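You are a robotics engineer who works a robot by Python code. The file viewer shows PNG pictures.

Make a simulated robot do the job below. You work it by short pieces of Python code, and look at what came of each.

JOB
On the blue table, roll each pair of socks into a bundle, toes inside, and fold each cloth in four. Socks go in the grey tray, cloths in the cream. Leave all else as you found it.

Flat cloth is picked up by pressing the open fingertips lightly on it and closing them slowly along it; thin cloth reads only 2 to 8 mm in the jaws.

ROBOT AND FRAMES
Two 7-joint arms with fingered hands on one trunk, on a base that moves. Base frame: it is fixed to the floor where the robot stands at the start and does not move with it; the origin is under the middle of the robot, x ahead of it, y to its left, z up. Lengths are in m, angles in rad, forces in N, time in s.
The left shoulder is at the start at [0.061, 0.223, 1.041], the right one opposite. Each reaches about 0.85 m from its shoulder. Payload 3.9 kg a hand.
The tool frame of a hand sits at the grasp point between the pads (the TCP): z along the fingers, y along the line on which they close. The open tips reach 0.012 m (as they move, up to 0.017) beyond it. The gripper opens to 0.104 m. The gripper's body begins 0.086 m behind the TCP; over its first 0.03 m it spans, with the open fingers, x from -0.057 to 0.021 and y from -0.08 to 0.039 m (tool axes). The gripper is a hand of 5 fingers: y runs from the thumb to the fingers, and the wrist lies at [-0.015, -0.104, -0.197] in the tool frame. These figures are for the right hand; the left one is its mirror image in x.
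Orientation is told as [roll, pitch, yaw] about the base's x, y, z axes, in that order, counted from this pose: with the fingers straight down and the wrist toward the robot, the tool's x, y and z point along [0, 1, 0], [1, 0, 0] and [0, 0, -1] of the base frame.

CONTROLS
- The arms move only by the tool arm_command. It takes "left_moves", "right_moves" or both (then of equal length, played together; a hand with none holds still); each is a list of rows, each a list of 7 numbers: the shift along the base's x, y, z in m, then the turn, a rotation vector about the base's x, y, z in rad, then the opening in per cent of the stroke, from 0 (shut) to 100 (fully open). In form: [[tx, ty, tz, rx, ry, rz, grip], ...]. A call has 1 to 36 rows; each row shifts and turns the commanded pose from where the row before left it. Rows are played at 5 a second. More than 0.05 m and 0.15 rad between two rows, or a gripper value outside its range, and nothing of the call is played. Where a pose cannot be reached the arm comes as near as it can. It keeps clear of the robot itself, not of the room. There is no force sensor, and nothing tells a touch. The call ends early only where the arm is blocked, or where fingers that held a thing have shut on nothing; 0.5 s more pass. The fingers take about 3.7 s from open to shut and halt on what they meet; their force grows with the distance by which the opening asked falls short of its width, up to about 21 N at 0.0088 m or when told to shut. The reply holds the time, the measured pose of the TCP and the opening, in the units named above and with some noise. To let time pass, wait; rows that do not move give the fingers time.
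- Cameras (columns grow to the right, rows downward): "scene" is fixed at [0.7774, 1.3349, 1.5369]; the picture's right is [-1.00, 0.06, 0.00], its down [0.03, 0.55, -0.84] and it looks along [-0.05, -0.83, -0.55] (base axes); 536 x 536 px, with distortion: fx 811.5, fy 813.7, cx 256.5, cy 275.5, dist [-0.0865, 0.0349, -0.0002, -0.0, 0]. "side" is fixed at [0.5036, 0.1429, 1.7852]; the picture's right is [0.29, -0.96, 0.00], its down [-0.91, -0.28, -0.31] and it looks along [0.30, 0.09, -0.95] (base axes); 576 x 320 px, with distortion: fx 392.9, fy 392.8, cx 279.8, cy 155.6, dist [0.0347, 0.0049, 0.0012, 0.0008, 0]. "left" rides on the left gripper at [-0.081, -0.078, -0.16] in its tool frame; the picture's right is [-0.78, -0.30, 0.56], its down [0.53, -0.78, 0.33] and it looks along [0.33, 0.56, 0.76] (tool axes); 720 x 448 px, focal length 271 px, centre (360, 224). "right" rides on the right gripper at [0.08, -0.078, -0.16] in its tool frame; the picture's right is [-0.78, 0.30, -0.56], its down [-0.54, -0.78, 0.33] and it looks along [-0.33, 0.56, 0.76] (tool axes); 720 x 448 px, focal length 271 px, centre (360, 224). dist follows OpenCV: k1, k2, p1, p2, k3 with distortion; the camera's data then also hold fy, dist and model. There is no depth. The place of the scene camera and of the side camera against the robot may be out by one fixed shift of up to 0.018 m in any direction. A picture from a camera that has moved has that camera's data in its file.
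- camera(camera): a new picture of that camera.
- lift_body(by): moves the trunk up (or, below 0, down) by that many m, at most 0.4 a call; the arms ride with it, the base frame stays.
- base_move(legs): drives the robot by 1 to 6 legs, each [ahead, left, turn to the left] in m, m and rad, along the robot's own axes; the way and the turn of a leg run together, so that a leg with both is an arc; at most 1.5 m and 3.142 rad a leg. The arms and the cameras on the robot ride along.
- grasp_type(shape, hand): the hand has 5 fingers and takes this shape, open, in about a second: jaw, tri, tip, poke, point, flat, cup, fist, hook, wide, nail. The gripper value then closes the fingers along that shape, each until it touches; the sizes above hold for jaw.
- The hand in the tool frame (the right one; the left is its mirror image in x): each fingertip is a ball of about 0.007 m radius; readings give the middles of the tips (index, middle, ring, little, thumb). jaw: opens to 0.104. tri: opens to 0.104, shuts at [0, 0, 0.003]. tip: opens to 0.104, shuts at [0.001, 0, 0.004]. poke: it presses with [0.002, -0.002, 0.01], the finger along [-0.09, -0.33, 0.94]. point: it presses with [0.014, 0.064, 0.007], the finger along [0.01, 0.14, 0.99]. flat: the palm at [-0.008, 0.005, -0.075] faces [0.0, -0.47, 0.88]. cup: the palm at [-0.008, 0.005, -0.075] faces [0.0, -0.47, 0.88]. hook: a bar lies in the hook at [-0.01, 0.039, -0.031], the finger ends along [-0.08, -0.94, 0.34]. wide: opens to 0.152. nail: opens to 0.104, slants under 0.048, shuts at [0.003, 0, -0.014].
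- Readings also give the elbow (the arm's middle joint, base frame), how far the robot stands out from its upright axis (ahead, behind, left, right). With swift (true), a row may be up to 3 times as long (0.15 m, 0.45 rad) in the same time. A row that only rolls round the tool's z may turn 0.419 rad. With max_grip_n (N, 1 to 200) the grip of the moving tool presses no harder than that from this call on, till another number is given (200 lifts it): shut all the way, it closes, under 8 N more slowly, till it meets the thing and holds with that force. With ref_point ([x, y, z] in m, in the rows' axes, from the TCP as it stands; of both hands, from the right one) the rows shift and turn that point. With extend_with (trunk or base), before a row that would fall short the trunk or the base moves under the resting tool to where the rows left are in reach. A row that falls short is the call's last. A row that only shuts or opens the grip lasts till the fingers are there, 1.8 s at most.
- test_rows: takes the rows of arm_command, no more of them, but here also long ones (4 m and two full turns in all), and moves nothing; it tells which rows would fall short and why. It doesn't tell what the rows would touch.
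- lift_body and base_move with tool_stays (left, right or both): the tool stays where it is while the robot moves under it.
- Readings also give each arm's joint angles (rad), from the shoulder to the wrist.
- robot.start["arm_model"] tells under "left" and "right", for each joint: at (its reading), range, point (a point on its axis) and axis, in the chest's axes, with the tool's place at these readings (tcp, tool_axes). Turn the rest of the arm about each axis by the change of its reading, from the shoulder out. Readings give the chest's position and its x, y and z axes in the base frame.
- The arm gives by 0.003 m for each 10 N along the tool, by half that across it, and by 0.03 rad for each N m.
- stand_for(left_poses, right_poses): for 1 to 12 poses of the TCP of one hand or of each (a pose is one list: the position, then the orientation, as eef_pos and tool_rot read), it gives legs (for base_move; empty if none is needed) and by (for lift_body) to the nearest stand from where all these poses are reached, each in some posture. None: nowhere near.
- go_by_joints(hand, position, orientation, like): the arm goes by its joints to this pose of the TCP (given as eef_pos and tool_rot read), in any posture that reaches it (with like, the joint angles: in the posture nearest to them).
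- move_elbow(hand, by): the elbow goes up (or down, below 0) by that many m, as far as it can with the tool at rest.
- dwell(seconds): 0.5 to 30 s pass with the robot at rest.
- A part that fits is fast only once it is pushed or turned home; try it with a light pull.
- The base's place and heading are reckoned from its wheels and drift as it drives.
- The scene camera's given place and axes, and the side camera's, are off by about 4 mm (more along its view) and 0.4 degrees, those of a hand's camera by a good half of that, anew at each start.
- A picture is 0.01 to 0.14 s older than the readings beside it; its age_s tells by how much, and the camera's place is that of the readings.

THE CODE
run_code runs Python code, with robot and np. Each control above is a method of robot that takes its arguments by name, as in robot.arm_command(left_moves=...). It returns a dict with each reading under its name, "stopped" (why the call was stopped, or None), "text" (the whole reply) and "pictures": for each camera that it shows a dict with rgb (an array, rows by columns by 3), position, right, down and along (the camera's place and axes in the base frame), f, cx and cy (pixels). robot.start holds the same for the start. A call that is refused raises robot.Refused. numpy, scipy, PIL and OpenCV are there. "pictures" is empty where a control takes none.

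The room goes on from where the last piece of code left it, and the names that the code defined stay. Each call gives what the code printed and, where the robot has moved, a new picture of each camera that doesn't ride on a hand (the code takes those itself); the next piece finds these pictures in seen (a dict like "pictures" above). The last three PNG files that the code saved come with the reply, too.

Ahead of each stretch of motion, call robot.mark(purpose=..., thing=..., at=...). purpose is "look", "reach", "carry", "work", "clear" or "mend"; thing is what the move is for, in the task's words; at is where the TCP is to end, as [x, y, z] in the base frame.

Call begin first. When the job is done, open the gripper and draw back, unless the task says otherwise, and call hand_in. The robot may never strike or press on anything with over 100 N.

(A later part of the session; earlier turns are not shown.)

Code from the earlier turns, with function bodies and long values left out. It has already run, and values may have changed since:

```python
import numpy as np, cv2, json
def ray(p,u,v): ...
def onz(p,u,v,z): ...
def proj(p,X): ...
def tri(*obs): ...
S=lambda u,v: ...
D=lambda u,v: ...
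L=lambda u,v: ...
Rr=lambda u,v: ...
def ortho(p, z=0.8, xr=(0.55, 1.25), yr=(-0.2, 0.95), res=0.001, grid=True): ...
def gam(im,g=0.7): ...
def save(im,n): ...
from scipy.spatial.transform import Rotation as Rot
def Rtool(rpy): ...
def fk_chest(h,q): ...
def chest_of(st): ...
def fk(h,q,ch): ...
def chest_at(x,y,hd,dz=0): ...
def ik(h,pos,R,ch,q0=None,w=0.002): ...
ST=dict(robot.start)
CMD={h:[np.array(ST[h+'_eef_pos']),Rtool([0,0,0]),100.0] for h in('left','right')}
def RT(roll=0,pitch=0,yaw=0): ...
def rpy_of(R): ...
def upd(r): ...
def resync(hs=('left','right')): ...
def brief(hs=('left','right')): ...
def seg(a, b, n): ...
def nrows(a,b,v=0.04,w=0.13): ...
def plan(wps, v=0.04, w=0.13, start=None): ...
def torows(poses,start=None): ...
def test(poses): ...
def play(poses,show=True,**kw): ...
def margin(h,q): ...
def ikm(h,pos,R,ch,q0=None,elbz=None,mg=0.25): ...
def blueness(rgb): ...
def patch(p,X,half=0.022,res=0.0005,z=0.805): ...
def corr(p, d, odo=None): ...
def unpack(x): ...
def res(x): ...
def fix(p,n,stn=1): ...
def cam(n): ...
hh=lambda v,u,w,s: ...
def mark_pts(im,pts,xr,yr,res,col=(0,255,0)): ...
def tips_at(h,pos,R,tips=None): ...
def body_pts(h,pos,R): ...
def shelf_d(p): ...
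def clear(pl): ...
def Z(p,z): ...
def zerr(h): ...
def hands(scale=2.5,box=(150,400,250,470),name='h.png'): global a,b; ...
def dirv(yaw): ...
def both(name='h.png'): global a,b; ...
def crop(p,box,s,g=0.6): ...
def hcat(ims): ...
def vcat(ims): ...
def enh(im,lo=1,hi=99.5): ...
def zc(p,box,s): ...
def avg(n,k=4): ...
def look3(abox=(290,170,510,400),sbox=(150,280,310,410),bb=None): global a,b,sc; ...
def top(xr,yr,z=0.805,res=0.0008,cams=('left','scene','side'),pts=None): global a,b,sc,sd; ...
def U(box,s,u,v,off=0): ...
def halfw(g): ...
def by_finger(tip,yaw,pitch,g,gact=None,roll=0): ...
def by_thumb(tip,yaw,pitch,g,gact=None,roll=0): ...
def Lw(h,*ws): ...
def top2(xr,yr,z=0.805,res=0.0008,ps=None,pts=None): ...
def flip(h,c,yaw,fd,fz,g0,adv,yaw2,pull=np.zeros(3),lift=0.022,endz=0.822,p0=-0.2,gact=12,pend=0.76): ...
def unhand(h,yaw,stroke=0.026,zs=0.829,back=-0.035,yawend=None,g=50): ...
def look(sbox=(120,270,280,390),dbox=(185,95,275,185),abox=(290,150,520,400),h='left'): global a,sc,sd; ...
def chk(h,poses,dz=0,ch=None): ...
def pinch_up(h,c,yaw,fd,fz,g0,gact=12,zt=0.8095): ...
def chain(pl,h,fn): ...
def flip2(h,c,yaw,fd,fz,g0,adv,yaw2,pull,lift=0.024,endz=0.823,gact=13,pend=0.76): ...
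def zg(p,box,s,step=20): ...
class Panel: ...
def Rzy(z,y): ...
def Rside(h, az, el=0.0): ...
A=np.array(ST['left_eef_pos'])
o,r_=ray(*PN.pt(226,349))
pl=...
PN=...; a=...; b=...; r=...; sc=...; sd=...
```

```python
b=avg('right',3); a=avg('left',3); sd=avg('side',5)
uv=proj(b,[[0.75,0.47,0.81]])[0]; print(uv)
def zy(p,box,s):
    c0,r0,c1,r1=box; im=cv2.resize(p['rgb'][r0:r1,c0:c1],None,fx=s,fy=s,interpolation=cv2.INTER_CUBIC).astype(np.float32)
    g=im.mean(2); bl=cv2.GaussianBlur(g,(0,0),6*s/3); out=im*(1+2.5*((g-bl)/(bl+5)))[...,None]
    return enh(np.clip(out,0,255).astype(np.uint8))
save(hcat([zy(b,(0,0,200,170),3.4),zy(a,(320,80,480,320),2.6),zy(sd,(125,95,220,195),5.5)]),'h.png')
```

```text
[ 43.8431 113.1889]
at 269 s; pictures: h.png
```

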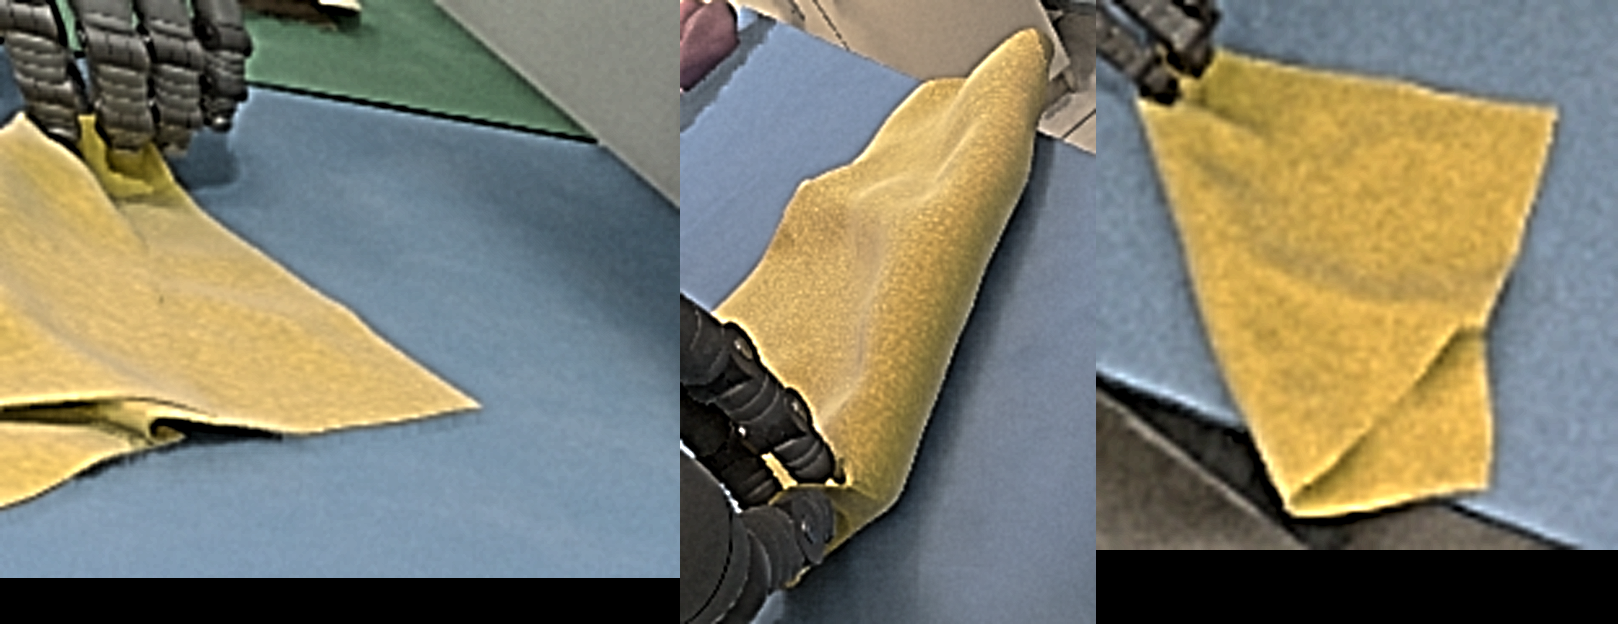

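```python
pP=np.array([0.822,0.478,0.8128])
robot.mark(purpose='work',thing='yellow cloth',at=pP.tolist())
pl=plan([{'right':([0.80,0.38,0.87],RT(0,-0.1,0.7),30),'left':([0.815,0.64,0.826],RT(0,-0.25,-1.75),0),'n':9},
         {'right':(Z(pP,0.83),RT(0,-0.02,0.8),25),'left':([0.817,0.645,0.822],RT(0,-0.15,-1.7),0),'n':3},
         {'right':(pP,None,25),'left':([0.817,0.648,0.822],RT(0,-0.15,-1.7),10),'n':3},
         {'left':([0.817,0.655,0.826],RT(0,-0.15,-1.7),32),'n':4},
         {'left':([0.80,0.66,0.87],RT(0,-0.15,-1.55),36),'n':2},
         {'left':([0.76,0.66,0.90],RT(0,-0.2,-1.2),40),'n':3}])
clear(pl); r=play(pl)
a=avg('left',2); b=avg('right',2); sc=avg('scene',2); sd=avg('side',2)
save(hcat([zy(a,(300,20,620,400),1.6),zy(b,(40,60,400,440),1.6),zy(sc,(130,320,340,500),2.4)]),'h.png')
```

```text
left rows 25 shelf clearance 0.167 at 21 body over table 0.046
right rows 25 shelf clearance 0.099 at 12 body over table 0.035
l [0.7601, 0.6604, 0.9007] [0.0, -0.204, -1.199] w 0.0416 err mm [0.1 0.4 0.7] er [-0.004 -0.001  0.001] q [1.382, 1.304, -0.998, 1.566, 2.15, -1.265, -0.963] elb [0.429, 0.856, 1.014]
r [0.8213, 0.479, 0.8137] [0.0, -0.014, 0.799] w 0.0257 err mm [-0.7  1.   0.9] er [-0.004  0.004 -0.001] q [1.716, -0.03, -1.614, 1.196, 1.26, -0.911, 0.487] elb [0.621, 0.118, 1.028]
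t 275.3 stopped None chest [0.2674, 0.3307, 1.0471]
at 275 s; pictures: scene, side, h.png
```

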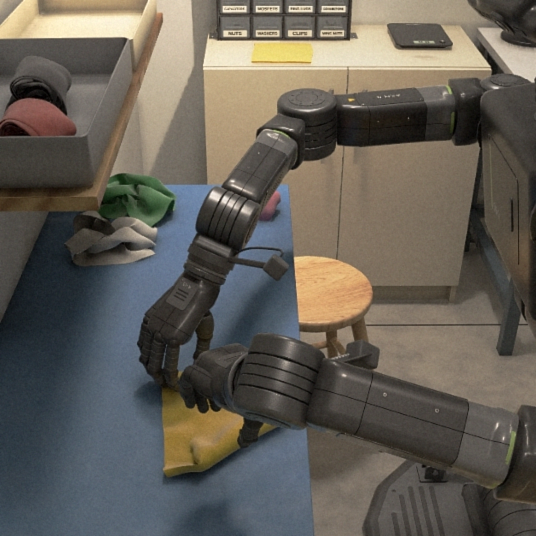

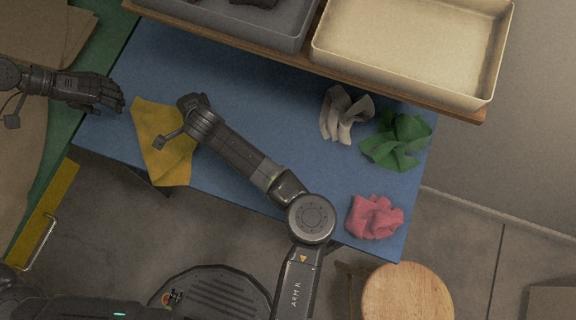

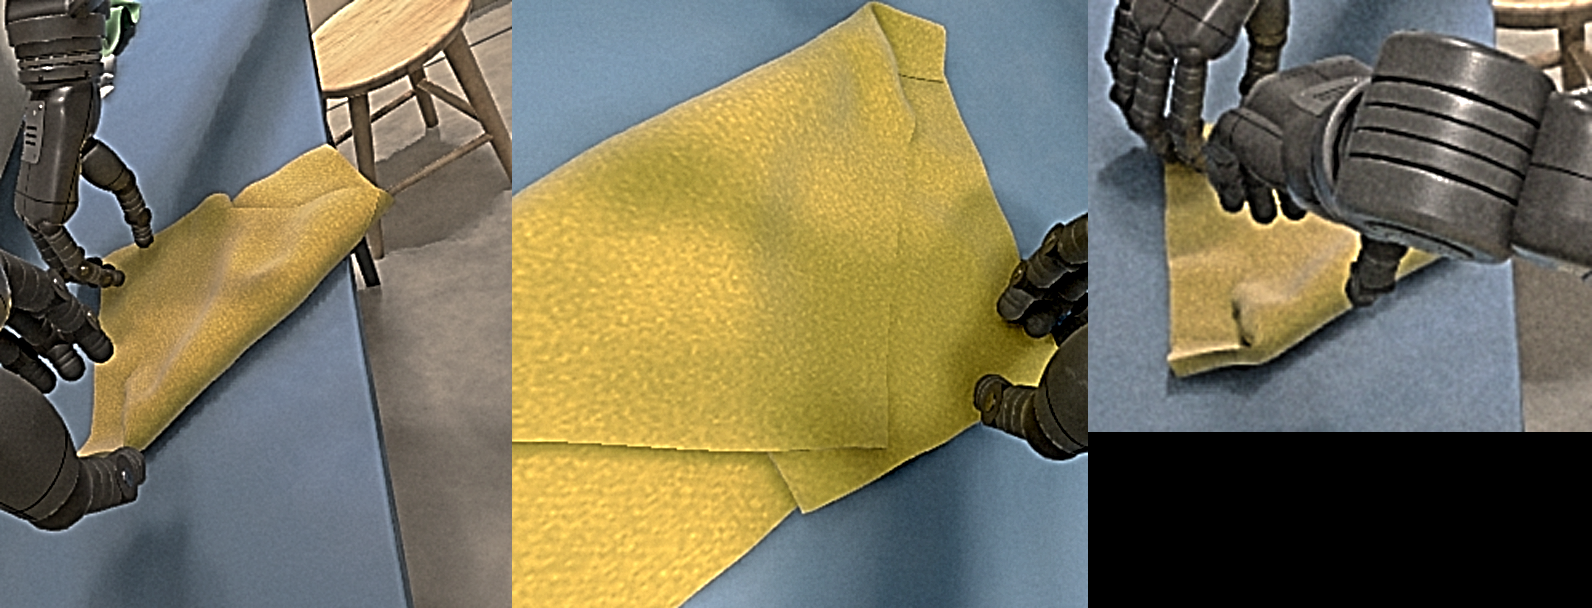

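```python
def ZP(items):
    pn=Panel(items); pn.im=hcat([zy(*it) for it in items]); save(pn.im,'h.png'); return pn
PN=ZP([(a,(420,90,590,200),3.6),(b,(0,280,330,448),2.0),(sd,(140,130,205,195),6)])
```

```text
at 275 s; pictures: h.png
```

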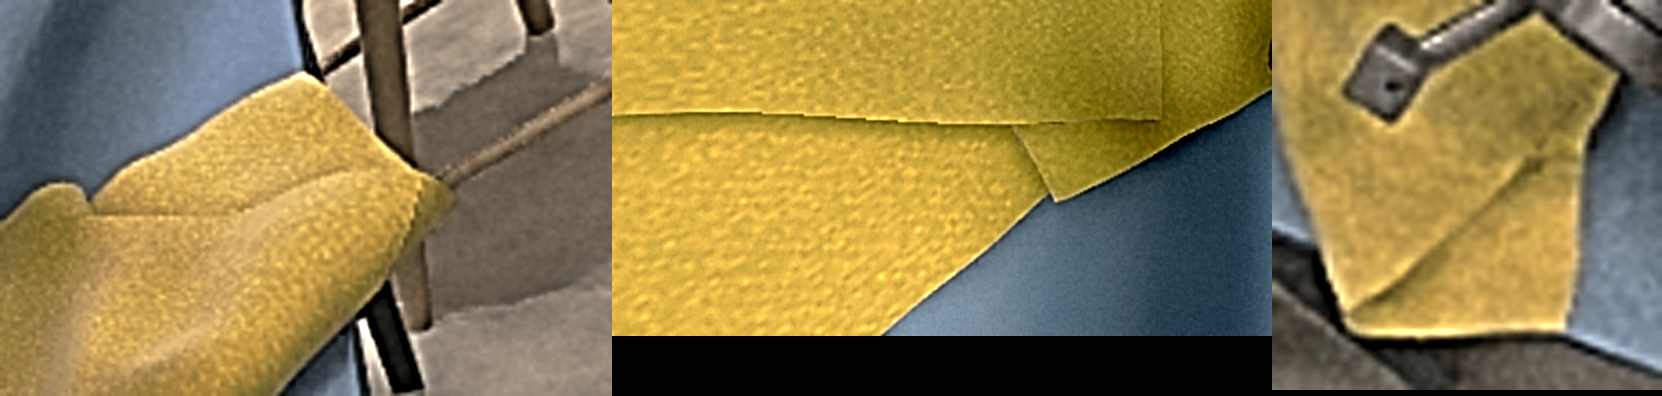

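```python
def edge_tri(pn,ptsA,polyB):
    poly=np.array(polyB,float); dense=np.vstack([np.linspace(poly[i],poly[i+1],25) for i in range(len(poly)-1)])
    for pa in ptsA:
        rs=[pn.tri(pa,tuple(q)) for q in dense]; i=int(np.argmin([r_[1][0] for r_ in rs])); print(pa,dense[i].round(0),rs[i])
edge_tri(PN,[(1160,120),(1015,124),(900,121),(750,113),(620,116)],[(10,218),(85,215),(170,216),(250,211),(290,186),(335,172),(400,172),(445,185)])
print('ridge end',PN.tri((1057,202),(62,183)))
edge_tri(PN,[(1500,190),(1440,245),(1390,290)],[(10,218),(85,215),(170,216),(250,211),(290,186),(335,172),(400,172),(445,185)])
print('D',PN.tri((304,72),(1566,330)))
```

```text
(1160, 120) [ 10. 218.] (array([0.7569, 0.4611, 0.815 ]), [0.0015, 0.0015])
(1015, 124) [ 92. 215.] (array([0.7264, 0.4739, 0.8127]), [0.0002, 0.0002])
(900, 121) [163. 216.] (array([0.7054, 0.4834, 0.8092]), [0.0002, 0.0002])
(750, 113) [240. 212.] (array([0.6831, 0.4944, 0.8096]), [0.0, 0.0])
(620, 116) [287. 188.] (array([0.669 , 0.4996, 0.8168]), [0.0001, 0.0001])
ridge end (array([0.7333, 0.4539, 0.8143]), [0.0025, 0.0025])
(1500, 190) [156. 216.] (array([0.7076, 0.4818, 0.809 ]), [0.0001, 0.0001])
(1440, 245) [260. 205.] (array([0.6772, 0.4963, 0.8111]), [0.0001, 0.0001])
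(1390, 290) [359. 172.] (array([0.6514, 0.506 , 0.8188]), [0.0001, 0.0001])
D (array([0.6592, 0.4351, 0.8005]), [0.0006, 0.0006])
at 275 s; pictures: none, as the robot has not moved
```

```python
yD=0.25; thD=np.array([0.669,0.452,0]); pD=thD+halfw(22)*dirv(yD)
robot.mark(purpose='reach',thing='yellow cloth',at=Z(pD,0.812).tolist())
pl=plan([{'right':([0.823,0.48,0.83],RT(0,-0.02,0.95),25),'left':([0.73,0.61,0.89],RT(0,-0.15,-0.85),30),'n':3},
         {'right':([0.826,0.49,0.835],RT(0,-0.02,1.8),24),'left':(Z(pD,0.84),RT(0,-0.02,yD),22),'n':9}])
clear(pl); r=robot.test_rows(**torows(pl)); print(r['text'][:250])
if 'short' not in r['text']:
    r=play(pl)
    a=avg('left',2); b=avg('right',2); sc=avg('scene',2)
    top2((0.61,0.89),(0.40,0.70),0.803,0.0006,ps=(a,b,sc),pts=np.vstack([tips_at(h,CMD[h][0],CMD[h][1]) for h in CMD]))
```

```text
left rows 12 shelf clearance 0.179 at 0 body over table 0.062
right rows 12 shelf clearance 0.035 at 11 body over table 0.040
every row is in reach
left fingertips at the last pose, as now bent (base frame): [[0.716, 0.458, 0.837], [0.711, 0.474, 0.837], [0.707, 0.49, 0.841], [0.705, 0.506, 0.853], [0.66, 0.45, 0.837]]
right fingertips at the last pose, as now bent (base fr
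l [0.6864, 0.4568, 0.8395] [0.0, -0.021, 0.253] w 0.0246 err mm [-0.8  0.1 -0.5] er [ 0.    -0.001  0.003] q [1.492, 0.724, -1.304, 2.351, 0.817, -1.927, 1.698] elb [0.576, 0.74, 0.977]
r [0.8253, 0.4907, 0.8354] [0.0, -0.012, 1.764] w 0.0278 err mm [-0.7  0.7  0.4] er [-0.008 -0.002 -0.036] q [1.719, -0.429, -1.323, 0.182, 1.932, -1.363, -1.271] elb [0.591, 0.243, 1.034]
t 278.9 stopped None chest [0.2684, 0.33, 1.0456]
at 279 s; pictures: scene, side, o.png
```

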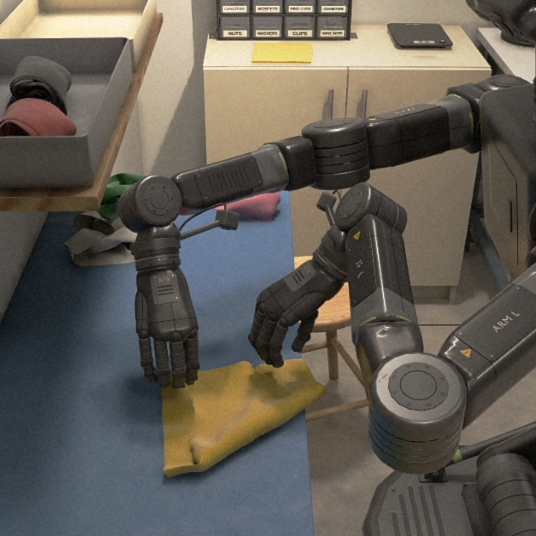

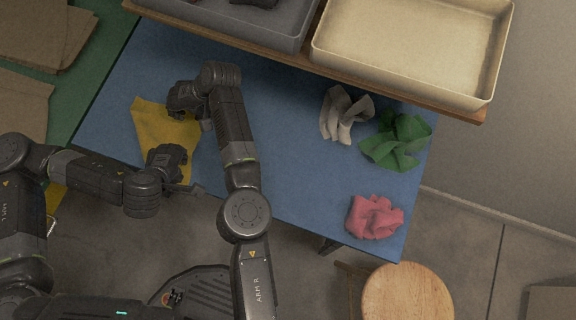

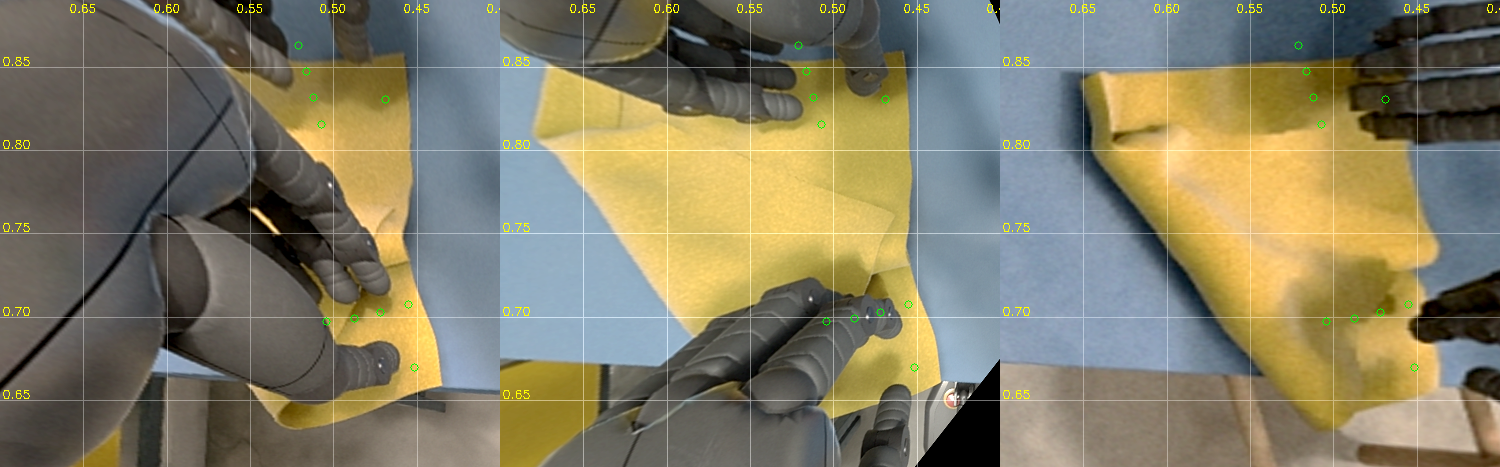

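```python
yB=1.62; pB=np.array([0.833,0.4665,0])+halfw(24)*dirv(yB); zz=0.8112
pD2=pD+[0.001,-0.002,0]
pl=plan([{'right':(Z(pB,0.822),RT(0,-0.02,yB),24),'left':(Z(pD2,0.822),None,22),'n':2},{'right':(Z(pB,zz),None,24),'left':(Z(pD2,zz),None,22),'n':3},{'right':(None,None,24),'n':1},
         {'right':(Z(pB,zz)+0.006*dirv(yB),None,0),'left':(Z(pD2,zz)+0.006*dirv(yD),None,0),'n':5},{'right':(None,None,0),'n':2}])
r=play(pl,max_grip_n=8); print(ST['left_fingertips'],ST['right_fingertips'])
a0=avg('left',2); b0=avg('right',2)
robot.mark(purpose='work',thing='yellow cloth',at=[0.72,0.32,1.06])
def pair(c,ang,dist,z,yl,yr,pl_=0,pr_=0,g=0,**k):
    u=dirv(ang); c=np.array([c[0],c[1],z])
    return dict({'left':(c-u*dist/2,RT(0,pl_,yl),g),'right':(c+u*dist/2,RT(0,pr_,yr),g)},**k)
L0,R0_=CMD['left'][0],CMD['right'][0]; print(np.linalg.norm(L0-R0_),np.arctan2(*(R0_-L0)[[1,0]]))
pl=plan([pair((0.76,0.47),0.1,0.142,0.85,0.1,1.45,n=3),pair((0.745,0.44),-0.5,0.14,0.95,-0.45,0.95,-0.1,-0.1,n=5)])
clear(pl); r=play(pl)
a=avg('left',1); b=avg('right',1)
save(hcat([zy(a0,(300,190,480,380),2),zy(b0,(240,190,420,380),2),zy(a,(300,120,560,400),1.4),zy(b,(100,120,420,400),1.4)]),'h.png')
```

```text
l [0.6939, 0.4558, 0.8122] [-0.002, -0.021, 0.253] w 0.0086 err mm [-0.2 -0.3  1. ] er [-0.002 -0.001  0.003] q [1.492, 0.74, -1.412, 2.318, 0.75, -1.838, 1.724] elb [0.572, 0.743, 0.977]
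r [0.8298, 0.4925, 0.8119] [0.0, -0.021, 1.585] w 0.0151 err mm [-1.9  0.2  0.7] er [ 0.001  0.    -0.035] q [1.639, -0.262, -1.377, 0.543, 1.85, -1.161, -0.949] elb [0.608, 0.192, 1.008]
t 282.0 stopped None chest [0.2678, 0.3297, 1.0463]
[[-0.0064, 0.0086, 0.003], [0.0117, 0.0101, 0.0027], [0.0272, 0.0067, 0.0003], [0.0425, 0.0088, -0.0114], [-0.0009, -0.0048, 0.0012]] [[0.006, 0.0114, 0.0019], [-0.0111, 0.0109, 0.0027], [-0.0272, 0.0093, 0.0003], [-0.0432, 0.0105, -0.0127], [-0.0001, -0.0053, -0.0002]]
0.14234617690034188 0.25702962545597074
left rows 8 shelf clearance 0.178 at 7 body over table 0.046
right rows 8 shelf clearance 0.027 at 3 body over table 0.046
l [0.6832, 0.4735, 0.9501] [-0.002, -0.098, -0.449] w 0.0019 err mm [-0.4 -0.1  0.1] er [-0.001  0.003  0.001] q [1.712, 1.058, -1.108, 2.356, 1.278, -1.415, 0.89] elb [0.505, 0.817, 1.04]
r [0.8042, 0.4067, 0.95] [0.003, -0.093, 0.915] w 0.0062 err mm [-2.2  0.3  0. ] er [-0.004  0.007 -0.035] q [1.955, 0.246, -1.532, 1.461, 1.539, -0.965, 0.325] elb [0.607, 0.028, 1.103]
t 284.2 stopped None chest [0.2683, 0.3296, 1.0451]
at 285 s; pictures: scene, side, h.png
```

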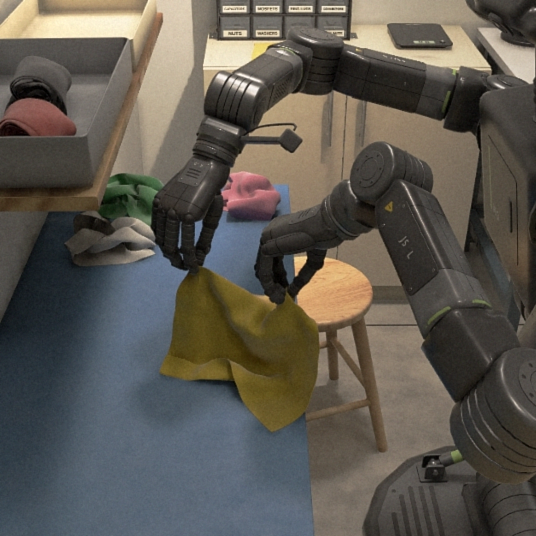

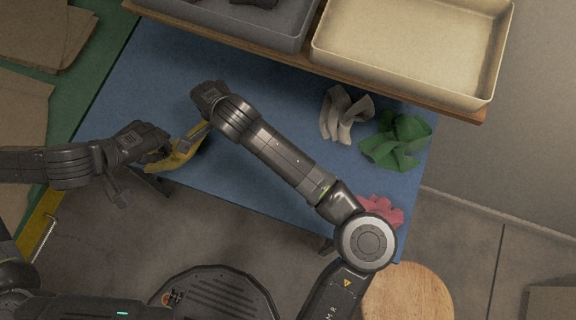

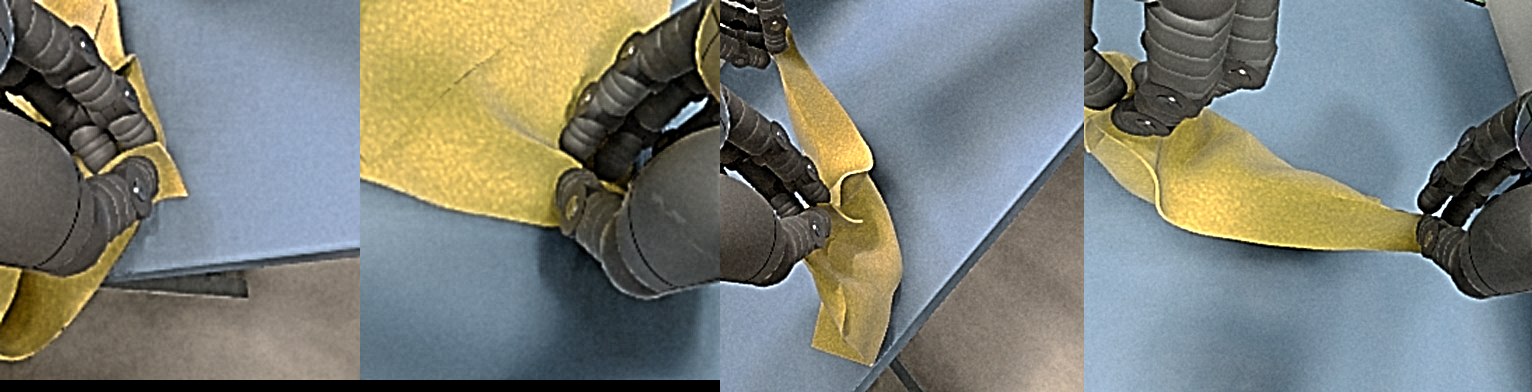

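```python
def sync_rot(h): CMD[h][1]=Rtool(ST[h+'_tool_rot']); 
CMD['right'][1]=Rot.from_euler('z',-0.035).as_matrix()@CMD['right'][1]; CMD['right'][0]=CMD['right'][0]+[-0.0018,0,0]
ANG=-np.pi/2-0.055
pl=plan([pair((0.72,0.41),-1.1,0.15,1.02,-0.8,0.55,-0.15,-0.2,n=4),pair((0.70,0.39),ANG,0.162,1.05,-1.1,0.25,-0.15,-0.25,n=4)])
clear(pl); r=play(pl); r=robot.dwell(seconds=1); upd(r)
a=avg('left',1); b=avg('right',1); sc=avg('scene',2); sd=avg('side',2)
PN=ZP([(a,(300,60,620,448),1.3),(b,(60,100,420,448),1.4),(sc,(210,170,340,400),2.2)])
```

```text
left rows 8 shelf clearance 0.125 at 7 body over table 0.191
right rows 8 shelf clearance 0.072 at 0 body over table 0.191
l [0.7036, 0.4701, 1.0493] [0.0, -0.154, -1.098] w 0.0019 err mm [-0.9 -0.8 -0.7] er [-0.004 -0.002  0.002] q [1.773, 0.986, -0.934, 1.934, 1.855, -1.372, -0.01] elb [0.522, 0.804, 1.055]
r [0.6952, 0.3092, 1.0504] [0.002, -0.246, 0.243] w 0.0057 err mm [-0.3  0.1  0.4] er [ 0.001  0.004 -0.007] q [2.314, 0.489, -1.508, 2.101, 1.285, -1.408, 1.408] elb [0.54, -0.045, 1.199]
t 286.9 stopped None chest [0.2677, 0.329, 1.0456]
at 289 s; pictures: scene, side, h.png
```

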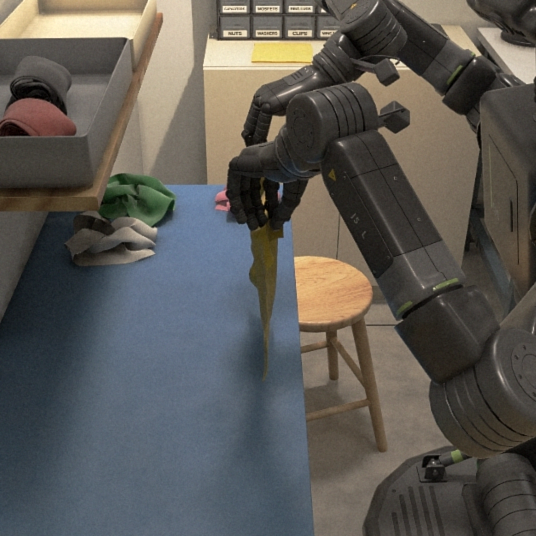

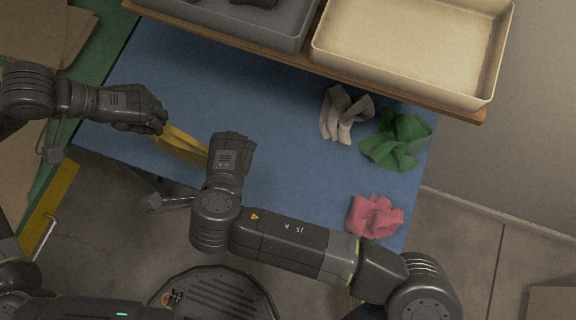

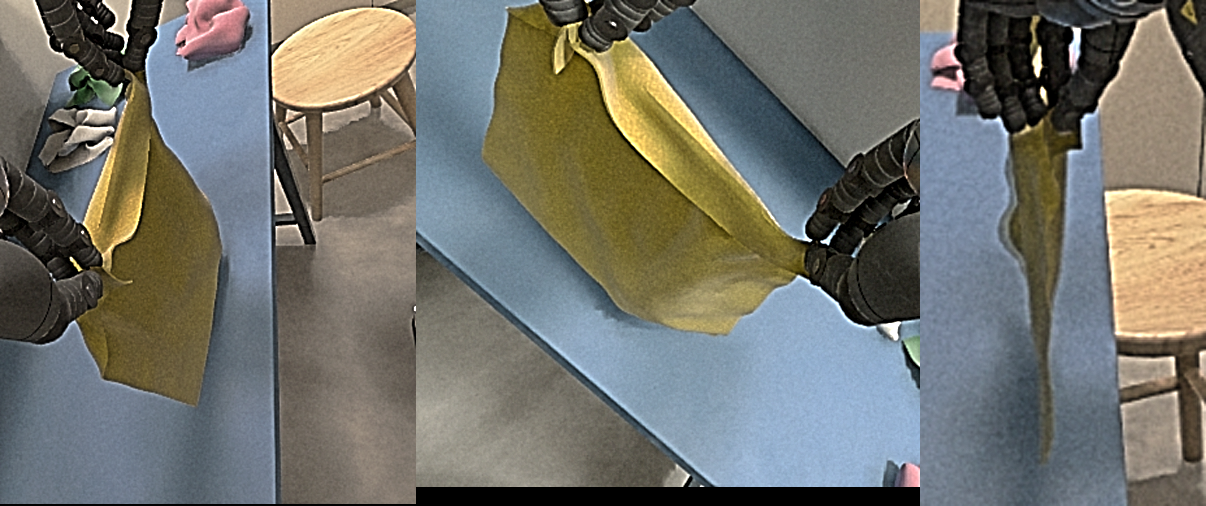

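```python
print('C',PN.tri((195,404),(484,155),(1045,460)))
edge_tri(PN,[(728,334),(690,330),(625,312)],[(150,130),(185,175),(212,205),(221,245),(215,300),(195,404)])
print('left top',PN.tri((104,379),(508,8)))
```

```text
C (array([0.7155, 0.5228, 0.8432]), [0.0032, 0.0016, 0.0026])
(728, 334) [190. 180.] (array([0.7296, 0.2781, 0.8421]), [0.0003, 0.0003])
(690, 330) [204. 196.] (array([0.7086, 0.3095, 0.8498]), [0.0, 0.0])
(625, 312) [218. 268.] (array([0.7236, 0.3593, 0.7525]), [0.0, 0.0])
left top (array([0.7133, 0.517 , 1.002 ]), [0.0004, 0.0004])
at 289 s; pictures: none, as the robot has not moved
```

```python
import inspect
brief()
both()
```

```text
l [0.7037, 0.4699, 1.0494] [-0.004, -0.152, -1.098] w 0.0019 err mm [-0.8 -1.  -0.6] er [-0.004  0.003  0.001] q [1.773, 0.984, -0.934, 1.932, 1.857, -1.374, -0.01] elb [0.522, 0.803, 1.055]
r [0.6951, 0.3095, 1.0505] [0.0, -0.246, 0.244] w 0.0057 err mm [-0.4  0.4  0.5] er [-0.001  0.004 -0.006] q [2.314, 0.489, -1.506, 2.1, 1.285, -1.408, 1.407] elb [0.54, -0.045, 1.199]
t 288.0 stopped None chest [0.2676, 0.3291, 1.0457]
at 290 s; pictures: h.png
```

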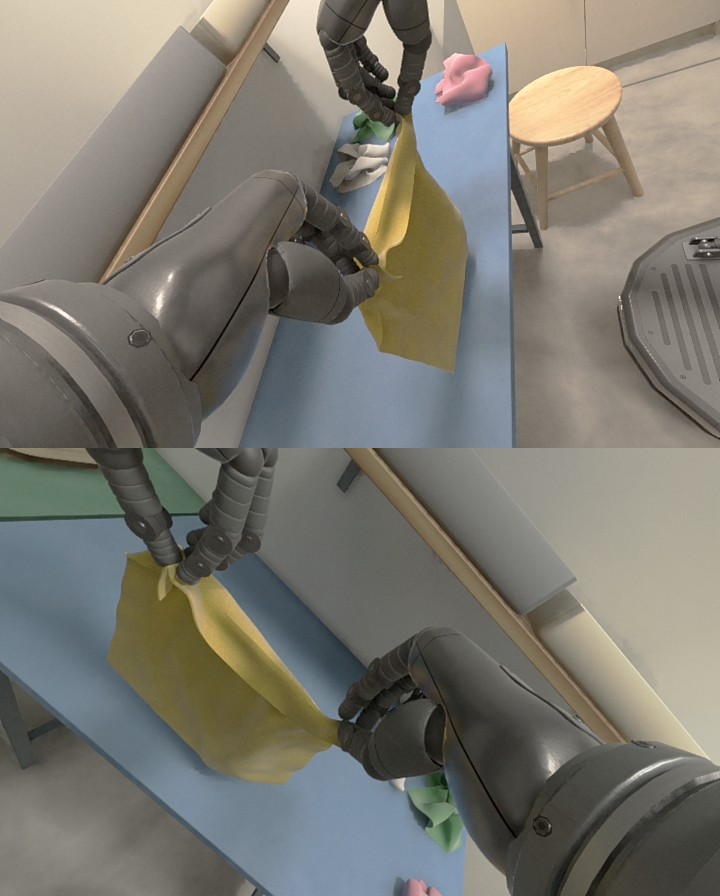

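```python
sc=avg('scene',3); sd=avg('side',3)
save(hcat([zc(sc,(60,150,400,450),2.4),zc(sd,(150,20,420,260),3)]),'h.png')
print(CMD)
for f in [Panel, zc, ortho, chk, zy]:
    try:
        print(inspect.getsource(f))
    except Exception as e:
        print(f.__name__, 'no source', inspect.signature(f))
```

```text
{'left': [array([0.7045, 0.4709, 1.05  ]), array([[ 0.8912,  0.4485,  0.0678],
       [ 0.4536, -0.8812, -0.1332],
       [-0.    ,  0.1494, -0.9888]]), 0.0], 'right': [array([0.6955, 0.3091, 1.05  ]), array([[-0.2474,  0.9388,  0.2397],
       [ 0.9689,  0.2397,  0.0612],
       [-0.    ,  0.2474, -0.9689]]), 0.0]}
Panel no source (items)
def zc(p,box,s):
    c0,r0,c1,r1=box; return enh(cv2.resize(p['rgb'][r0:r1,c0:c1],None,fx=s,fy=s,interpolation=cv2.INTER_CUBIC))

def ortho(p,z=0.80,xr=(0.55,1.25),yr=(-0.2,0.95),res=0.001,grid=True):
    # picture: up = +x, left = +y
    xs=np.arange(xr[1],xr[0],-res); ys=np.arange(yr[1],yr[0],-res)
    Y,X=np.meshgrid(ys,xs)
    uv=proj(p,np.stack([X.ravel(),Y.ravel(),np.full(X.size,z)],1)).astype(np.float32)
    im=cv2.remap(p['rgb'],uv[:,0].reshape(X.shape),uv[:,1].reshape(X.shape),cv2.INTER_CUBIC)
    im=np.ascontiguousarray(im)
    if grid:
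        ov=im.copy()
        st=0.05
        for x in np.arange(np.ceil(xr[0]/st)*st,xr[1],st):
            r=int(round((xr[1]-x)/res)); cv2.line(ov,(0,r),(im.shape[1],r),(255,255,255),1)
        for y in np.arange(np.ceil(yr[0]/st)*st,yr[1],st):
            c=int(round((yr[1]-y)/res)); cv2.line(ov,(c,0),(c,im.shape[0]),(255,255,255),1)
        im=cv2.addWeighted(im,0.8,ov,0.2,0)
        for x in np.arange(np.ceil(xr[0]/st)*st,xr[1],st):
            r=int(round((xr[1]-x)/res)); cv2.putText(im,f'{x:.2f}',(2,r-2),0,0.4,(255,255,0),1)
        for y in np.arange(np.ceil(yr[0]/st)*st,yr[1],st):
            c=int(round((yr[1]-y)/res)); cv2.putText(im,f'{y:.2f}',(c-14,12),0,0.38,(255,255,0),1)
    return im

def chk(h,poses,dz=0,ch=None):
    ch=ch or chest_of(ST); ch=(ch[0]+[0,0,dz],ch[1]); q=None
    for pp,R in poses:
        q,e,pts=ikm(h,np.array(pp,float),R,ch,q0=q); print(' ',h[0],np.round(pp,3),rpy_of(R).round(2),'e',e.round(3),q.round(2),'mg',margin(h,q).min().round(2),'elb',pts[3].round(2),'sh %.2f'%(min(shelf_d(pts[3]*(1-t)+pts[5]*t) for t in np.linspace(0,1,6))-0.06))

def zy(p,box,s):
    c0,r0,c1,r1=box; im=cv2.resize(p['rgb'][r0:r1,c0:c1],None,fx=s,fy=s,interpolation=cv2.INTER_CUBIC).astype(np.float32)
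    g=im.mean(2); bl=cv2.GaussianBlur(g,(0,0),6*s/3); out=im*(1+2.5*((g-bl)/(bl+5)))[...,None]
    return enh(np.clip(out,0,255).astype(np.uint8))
at 290 s; pictures: h.png
```

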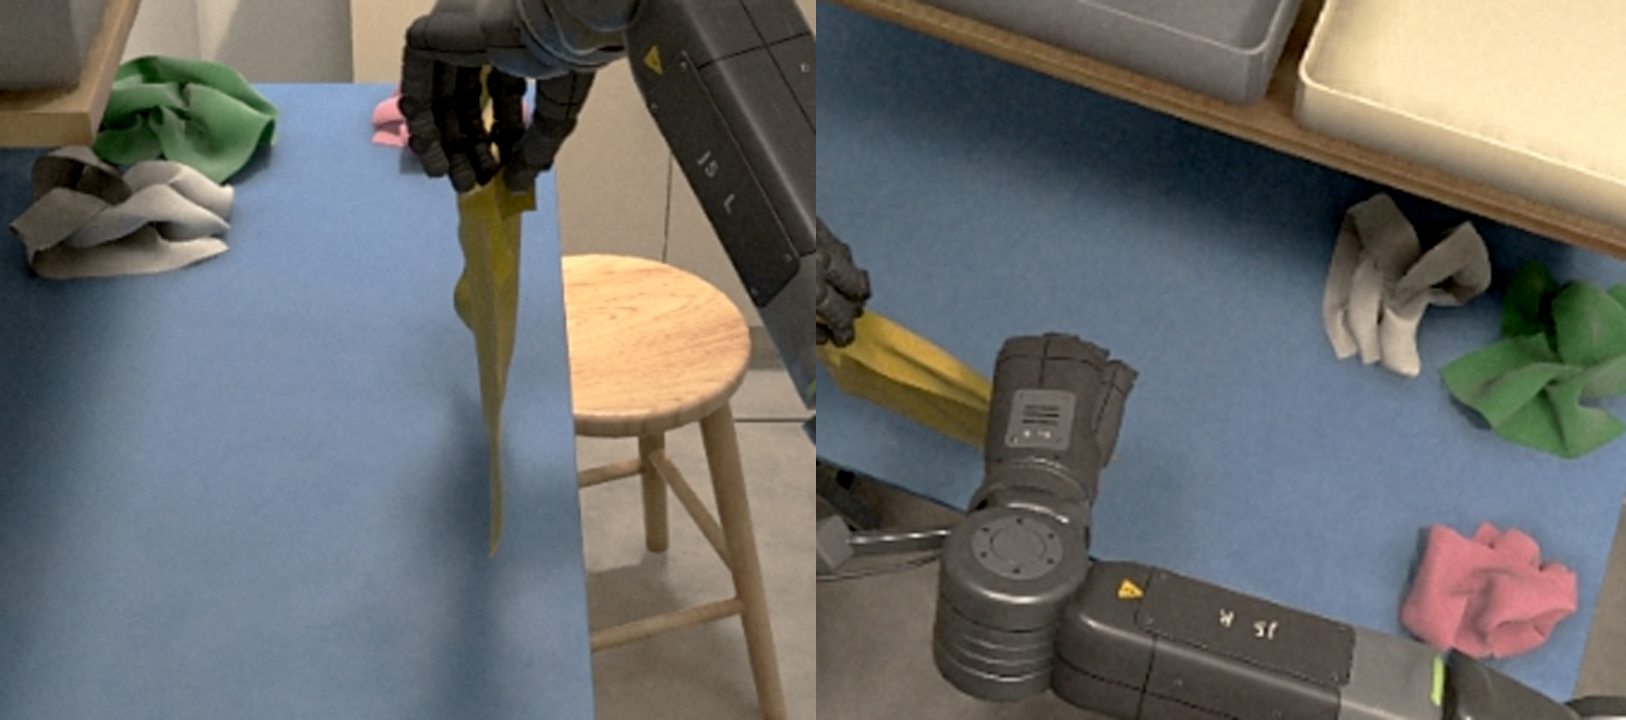

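```python
wps=[pair((0.706,0.39),ANG,0.162,1.012,-1.1,0.25,-0.15,-0.25,0,n=2),
     pair((0.752,0.387),ANG,0.162,0.978,-1.1,0.25,-0.15,-0.22,0,n=3),
     pair((0.850,0.382),ANG,0.162,0.900,-1.1,0.25,-0.15,-0.2,0,n=6)]
pl=plan(wps); clear(pl); print(robot.test_rows(**torows(pl))['text'][:300])
robot.mark(purpose='work',thing='yellow cloth',at=[0.85,0.38,0.90])
r=play(pl)
both(); sc=avg('scene',3); sd=avg('side',3)
top2((0.64,0.96),(0.2,0.6),z=0.802,res=0.0007,ps=(a,b,sc))
```

```text
left rows 11 shelf clearance 0.036 at 10 body over table 0.124
right rows 11 shelf clearance 0.099 at 9 body over table 0.124
every row is in reach
left fingertips at the last pose, as now bent (base frame): [[0.852, 0.453, 0.897], [0.866, 0.462, 0.898], [0.879, 0.473, 0.9], [0.893, 0.481, 0.913], [0.852, 0.467, 0.897]]
right fingertips at the last pose, as now bent (base frame): [[0.852, 0.31, 0.899], [0.856, 0.293, 0.899
l [0.8541, 0.4629, 0.8994] [-0.002, -0.152, -1.096] w 0.0019 err mm [-0.4  0.  -0.6] er [-0.003  0.001  0.004] q [1.518, 0.775, -1.066, 1.485, 1.686, -1.152, -0.433] elb [0.567, 0.754, 0.991]
r [0.845, 0.3012, 0.9] [-0.002, -0.199, 0.246] w 0.0057 err mm [-0.5  0.1  0. ] er [-0.002  0.    -0.004] q [1.97, 0.417, -1.737, 1.723, 0.965, -1.07, 1.236] elb [0.589, -0.026, 1.102]
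t 293.3 stopped None chest [0.2687, 0.329, 1.0458]
at 293 s; pictures: scene, side, h.png, o.png
```

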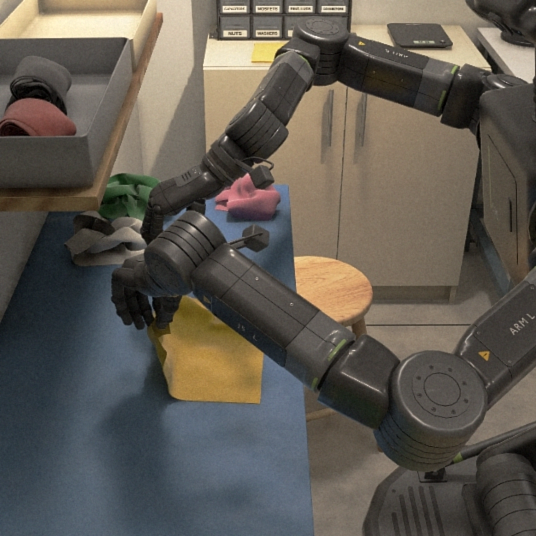

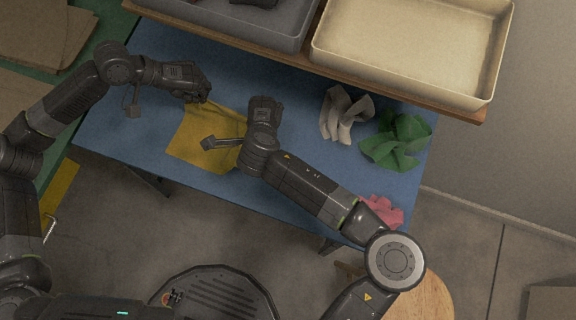

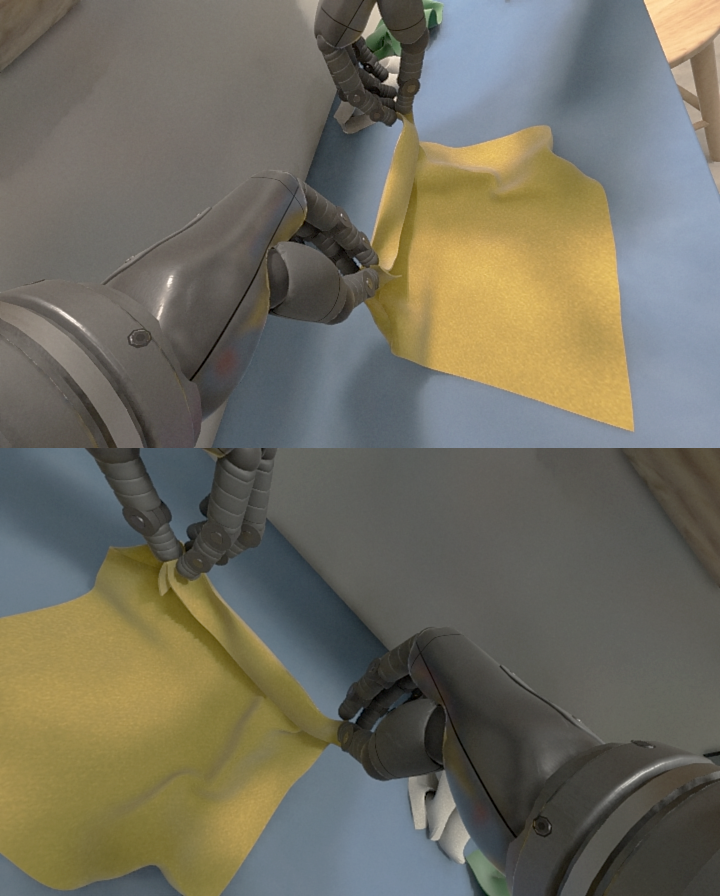

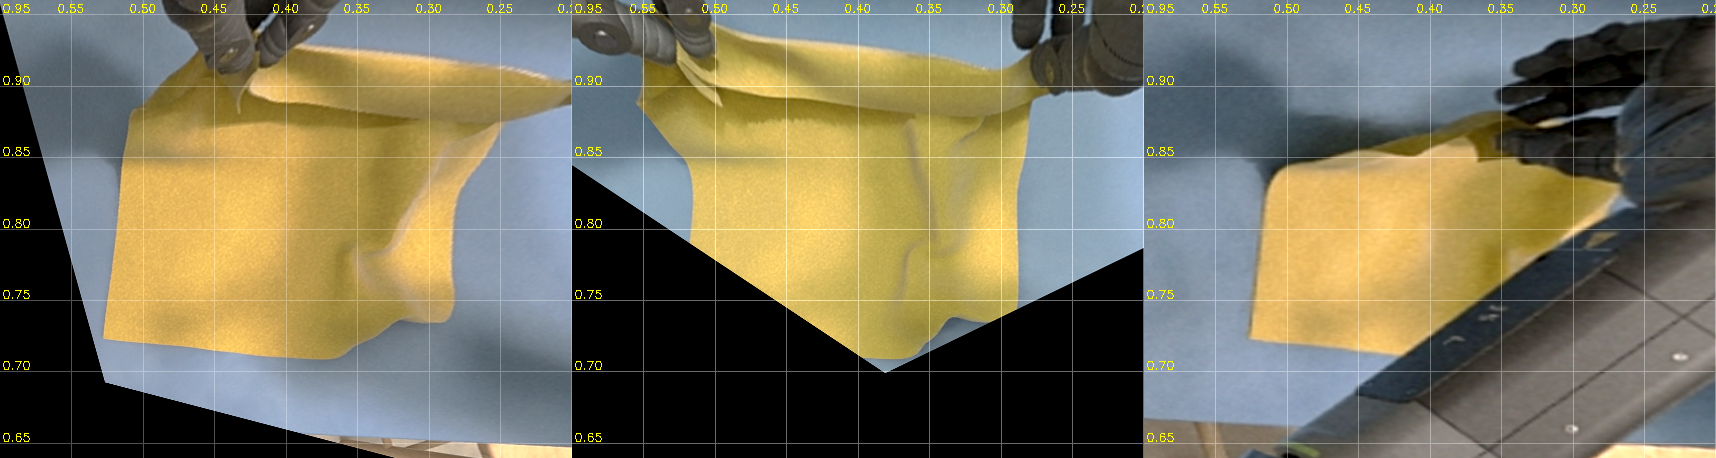

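```python
a=avg('left',3); b=avg('right',3)
save(hcat([zy(a,(400,100,640,260),3.5),zy(b,(0,260,330,448),3)]),'h.png')
save(zy(sd,(150,80,280,190),7),'o.png')
```

```text
at 293 s; pictures: h.png, o.png
```

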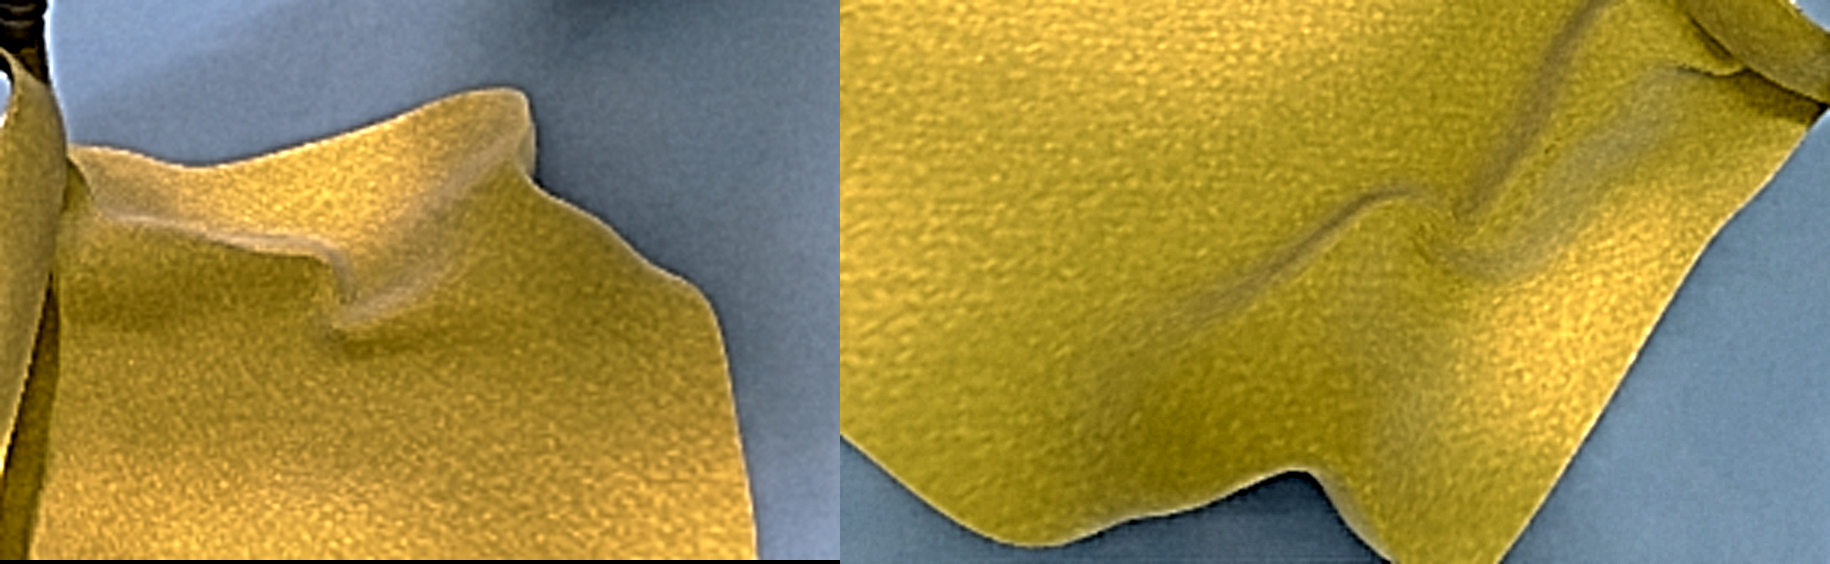

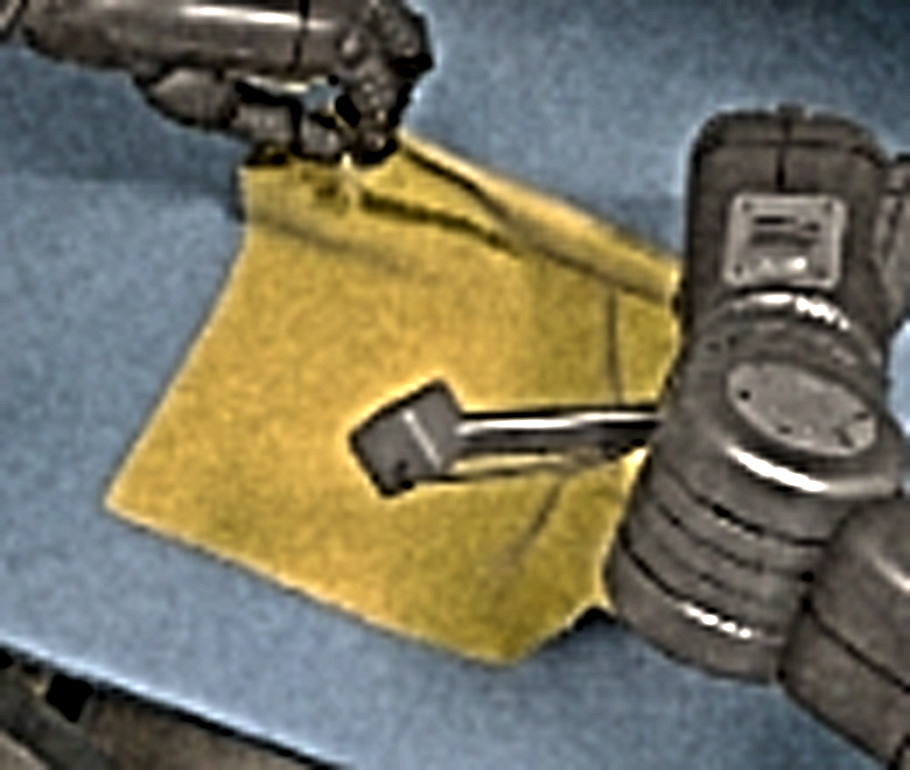

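```python
pn=Panel([(a,(320,80,480,380),2.6),(b,(70,70,370,320),3.0),(sc,(130,280,280,420),4.5)])
print([m for m in dir(pn) if not m.startswith('_')])
print(np.round(tips_at('left',np.array(ST['left_eef_pos']),RT(*ST['left_tool_rot'])),4))
print(np.round(tips_at('right',np.array(ST['right_eef_pos']),RT(*ST['right_tool_rot'])),4))
```

```text
['im', 'items', 'off', 'pt', 'show', 'tri', 'z']
[[0.8524 0.4532 0.8969]
 [0.8668 0.4625 0.8972]
 [0.8784 0.4741 0.9   ]
 [0.8936 0.4806 0.9116]
 [0.8514 0.4676 0.8964]]
[[0.8522 0.3097 0.8977]
 [0.8553 0.2921 0.8988]
 [0.8558 0.2764 0.9005]
 [0.8594 0.2606 0.9133]
 [0.8397 0.3002 0.898 ]]
at 293 s; pictures: h.png
```

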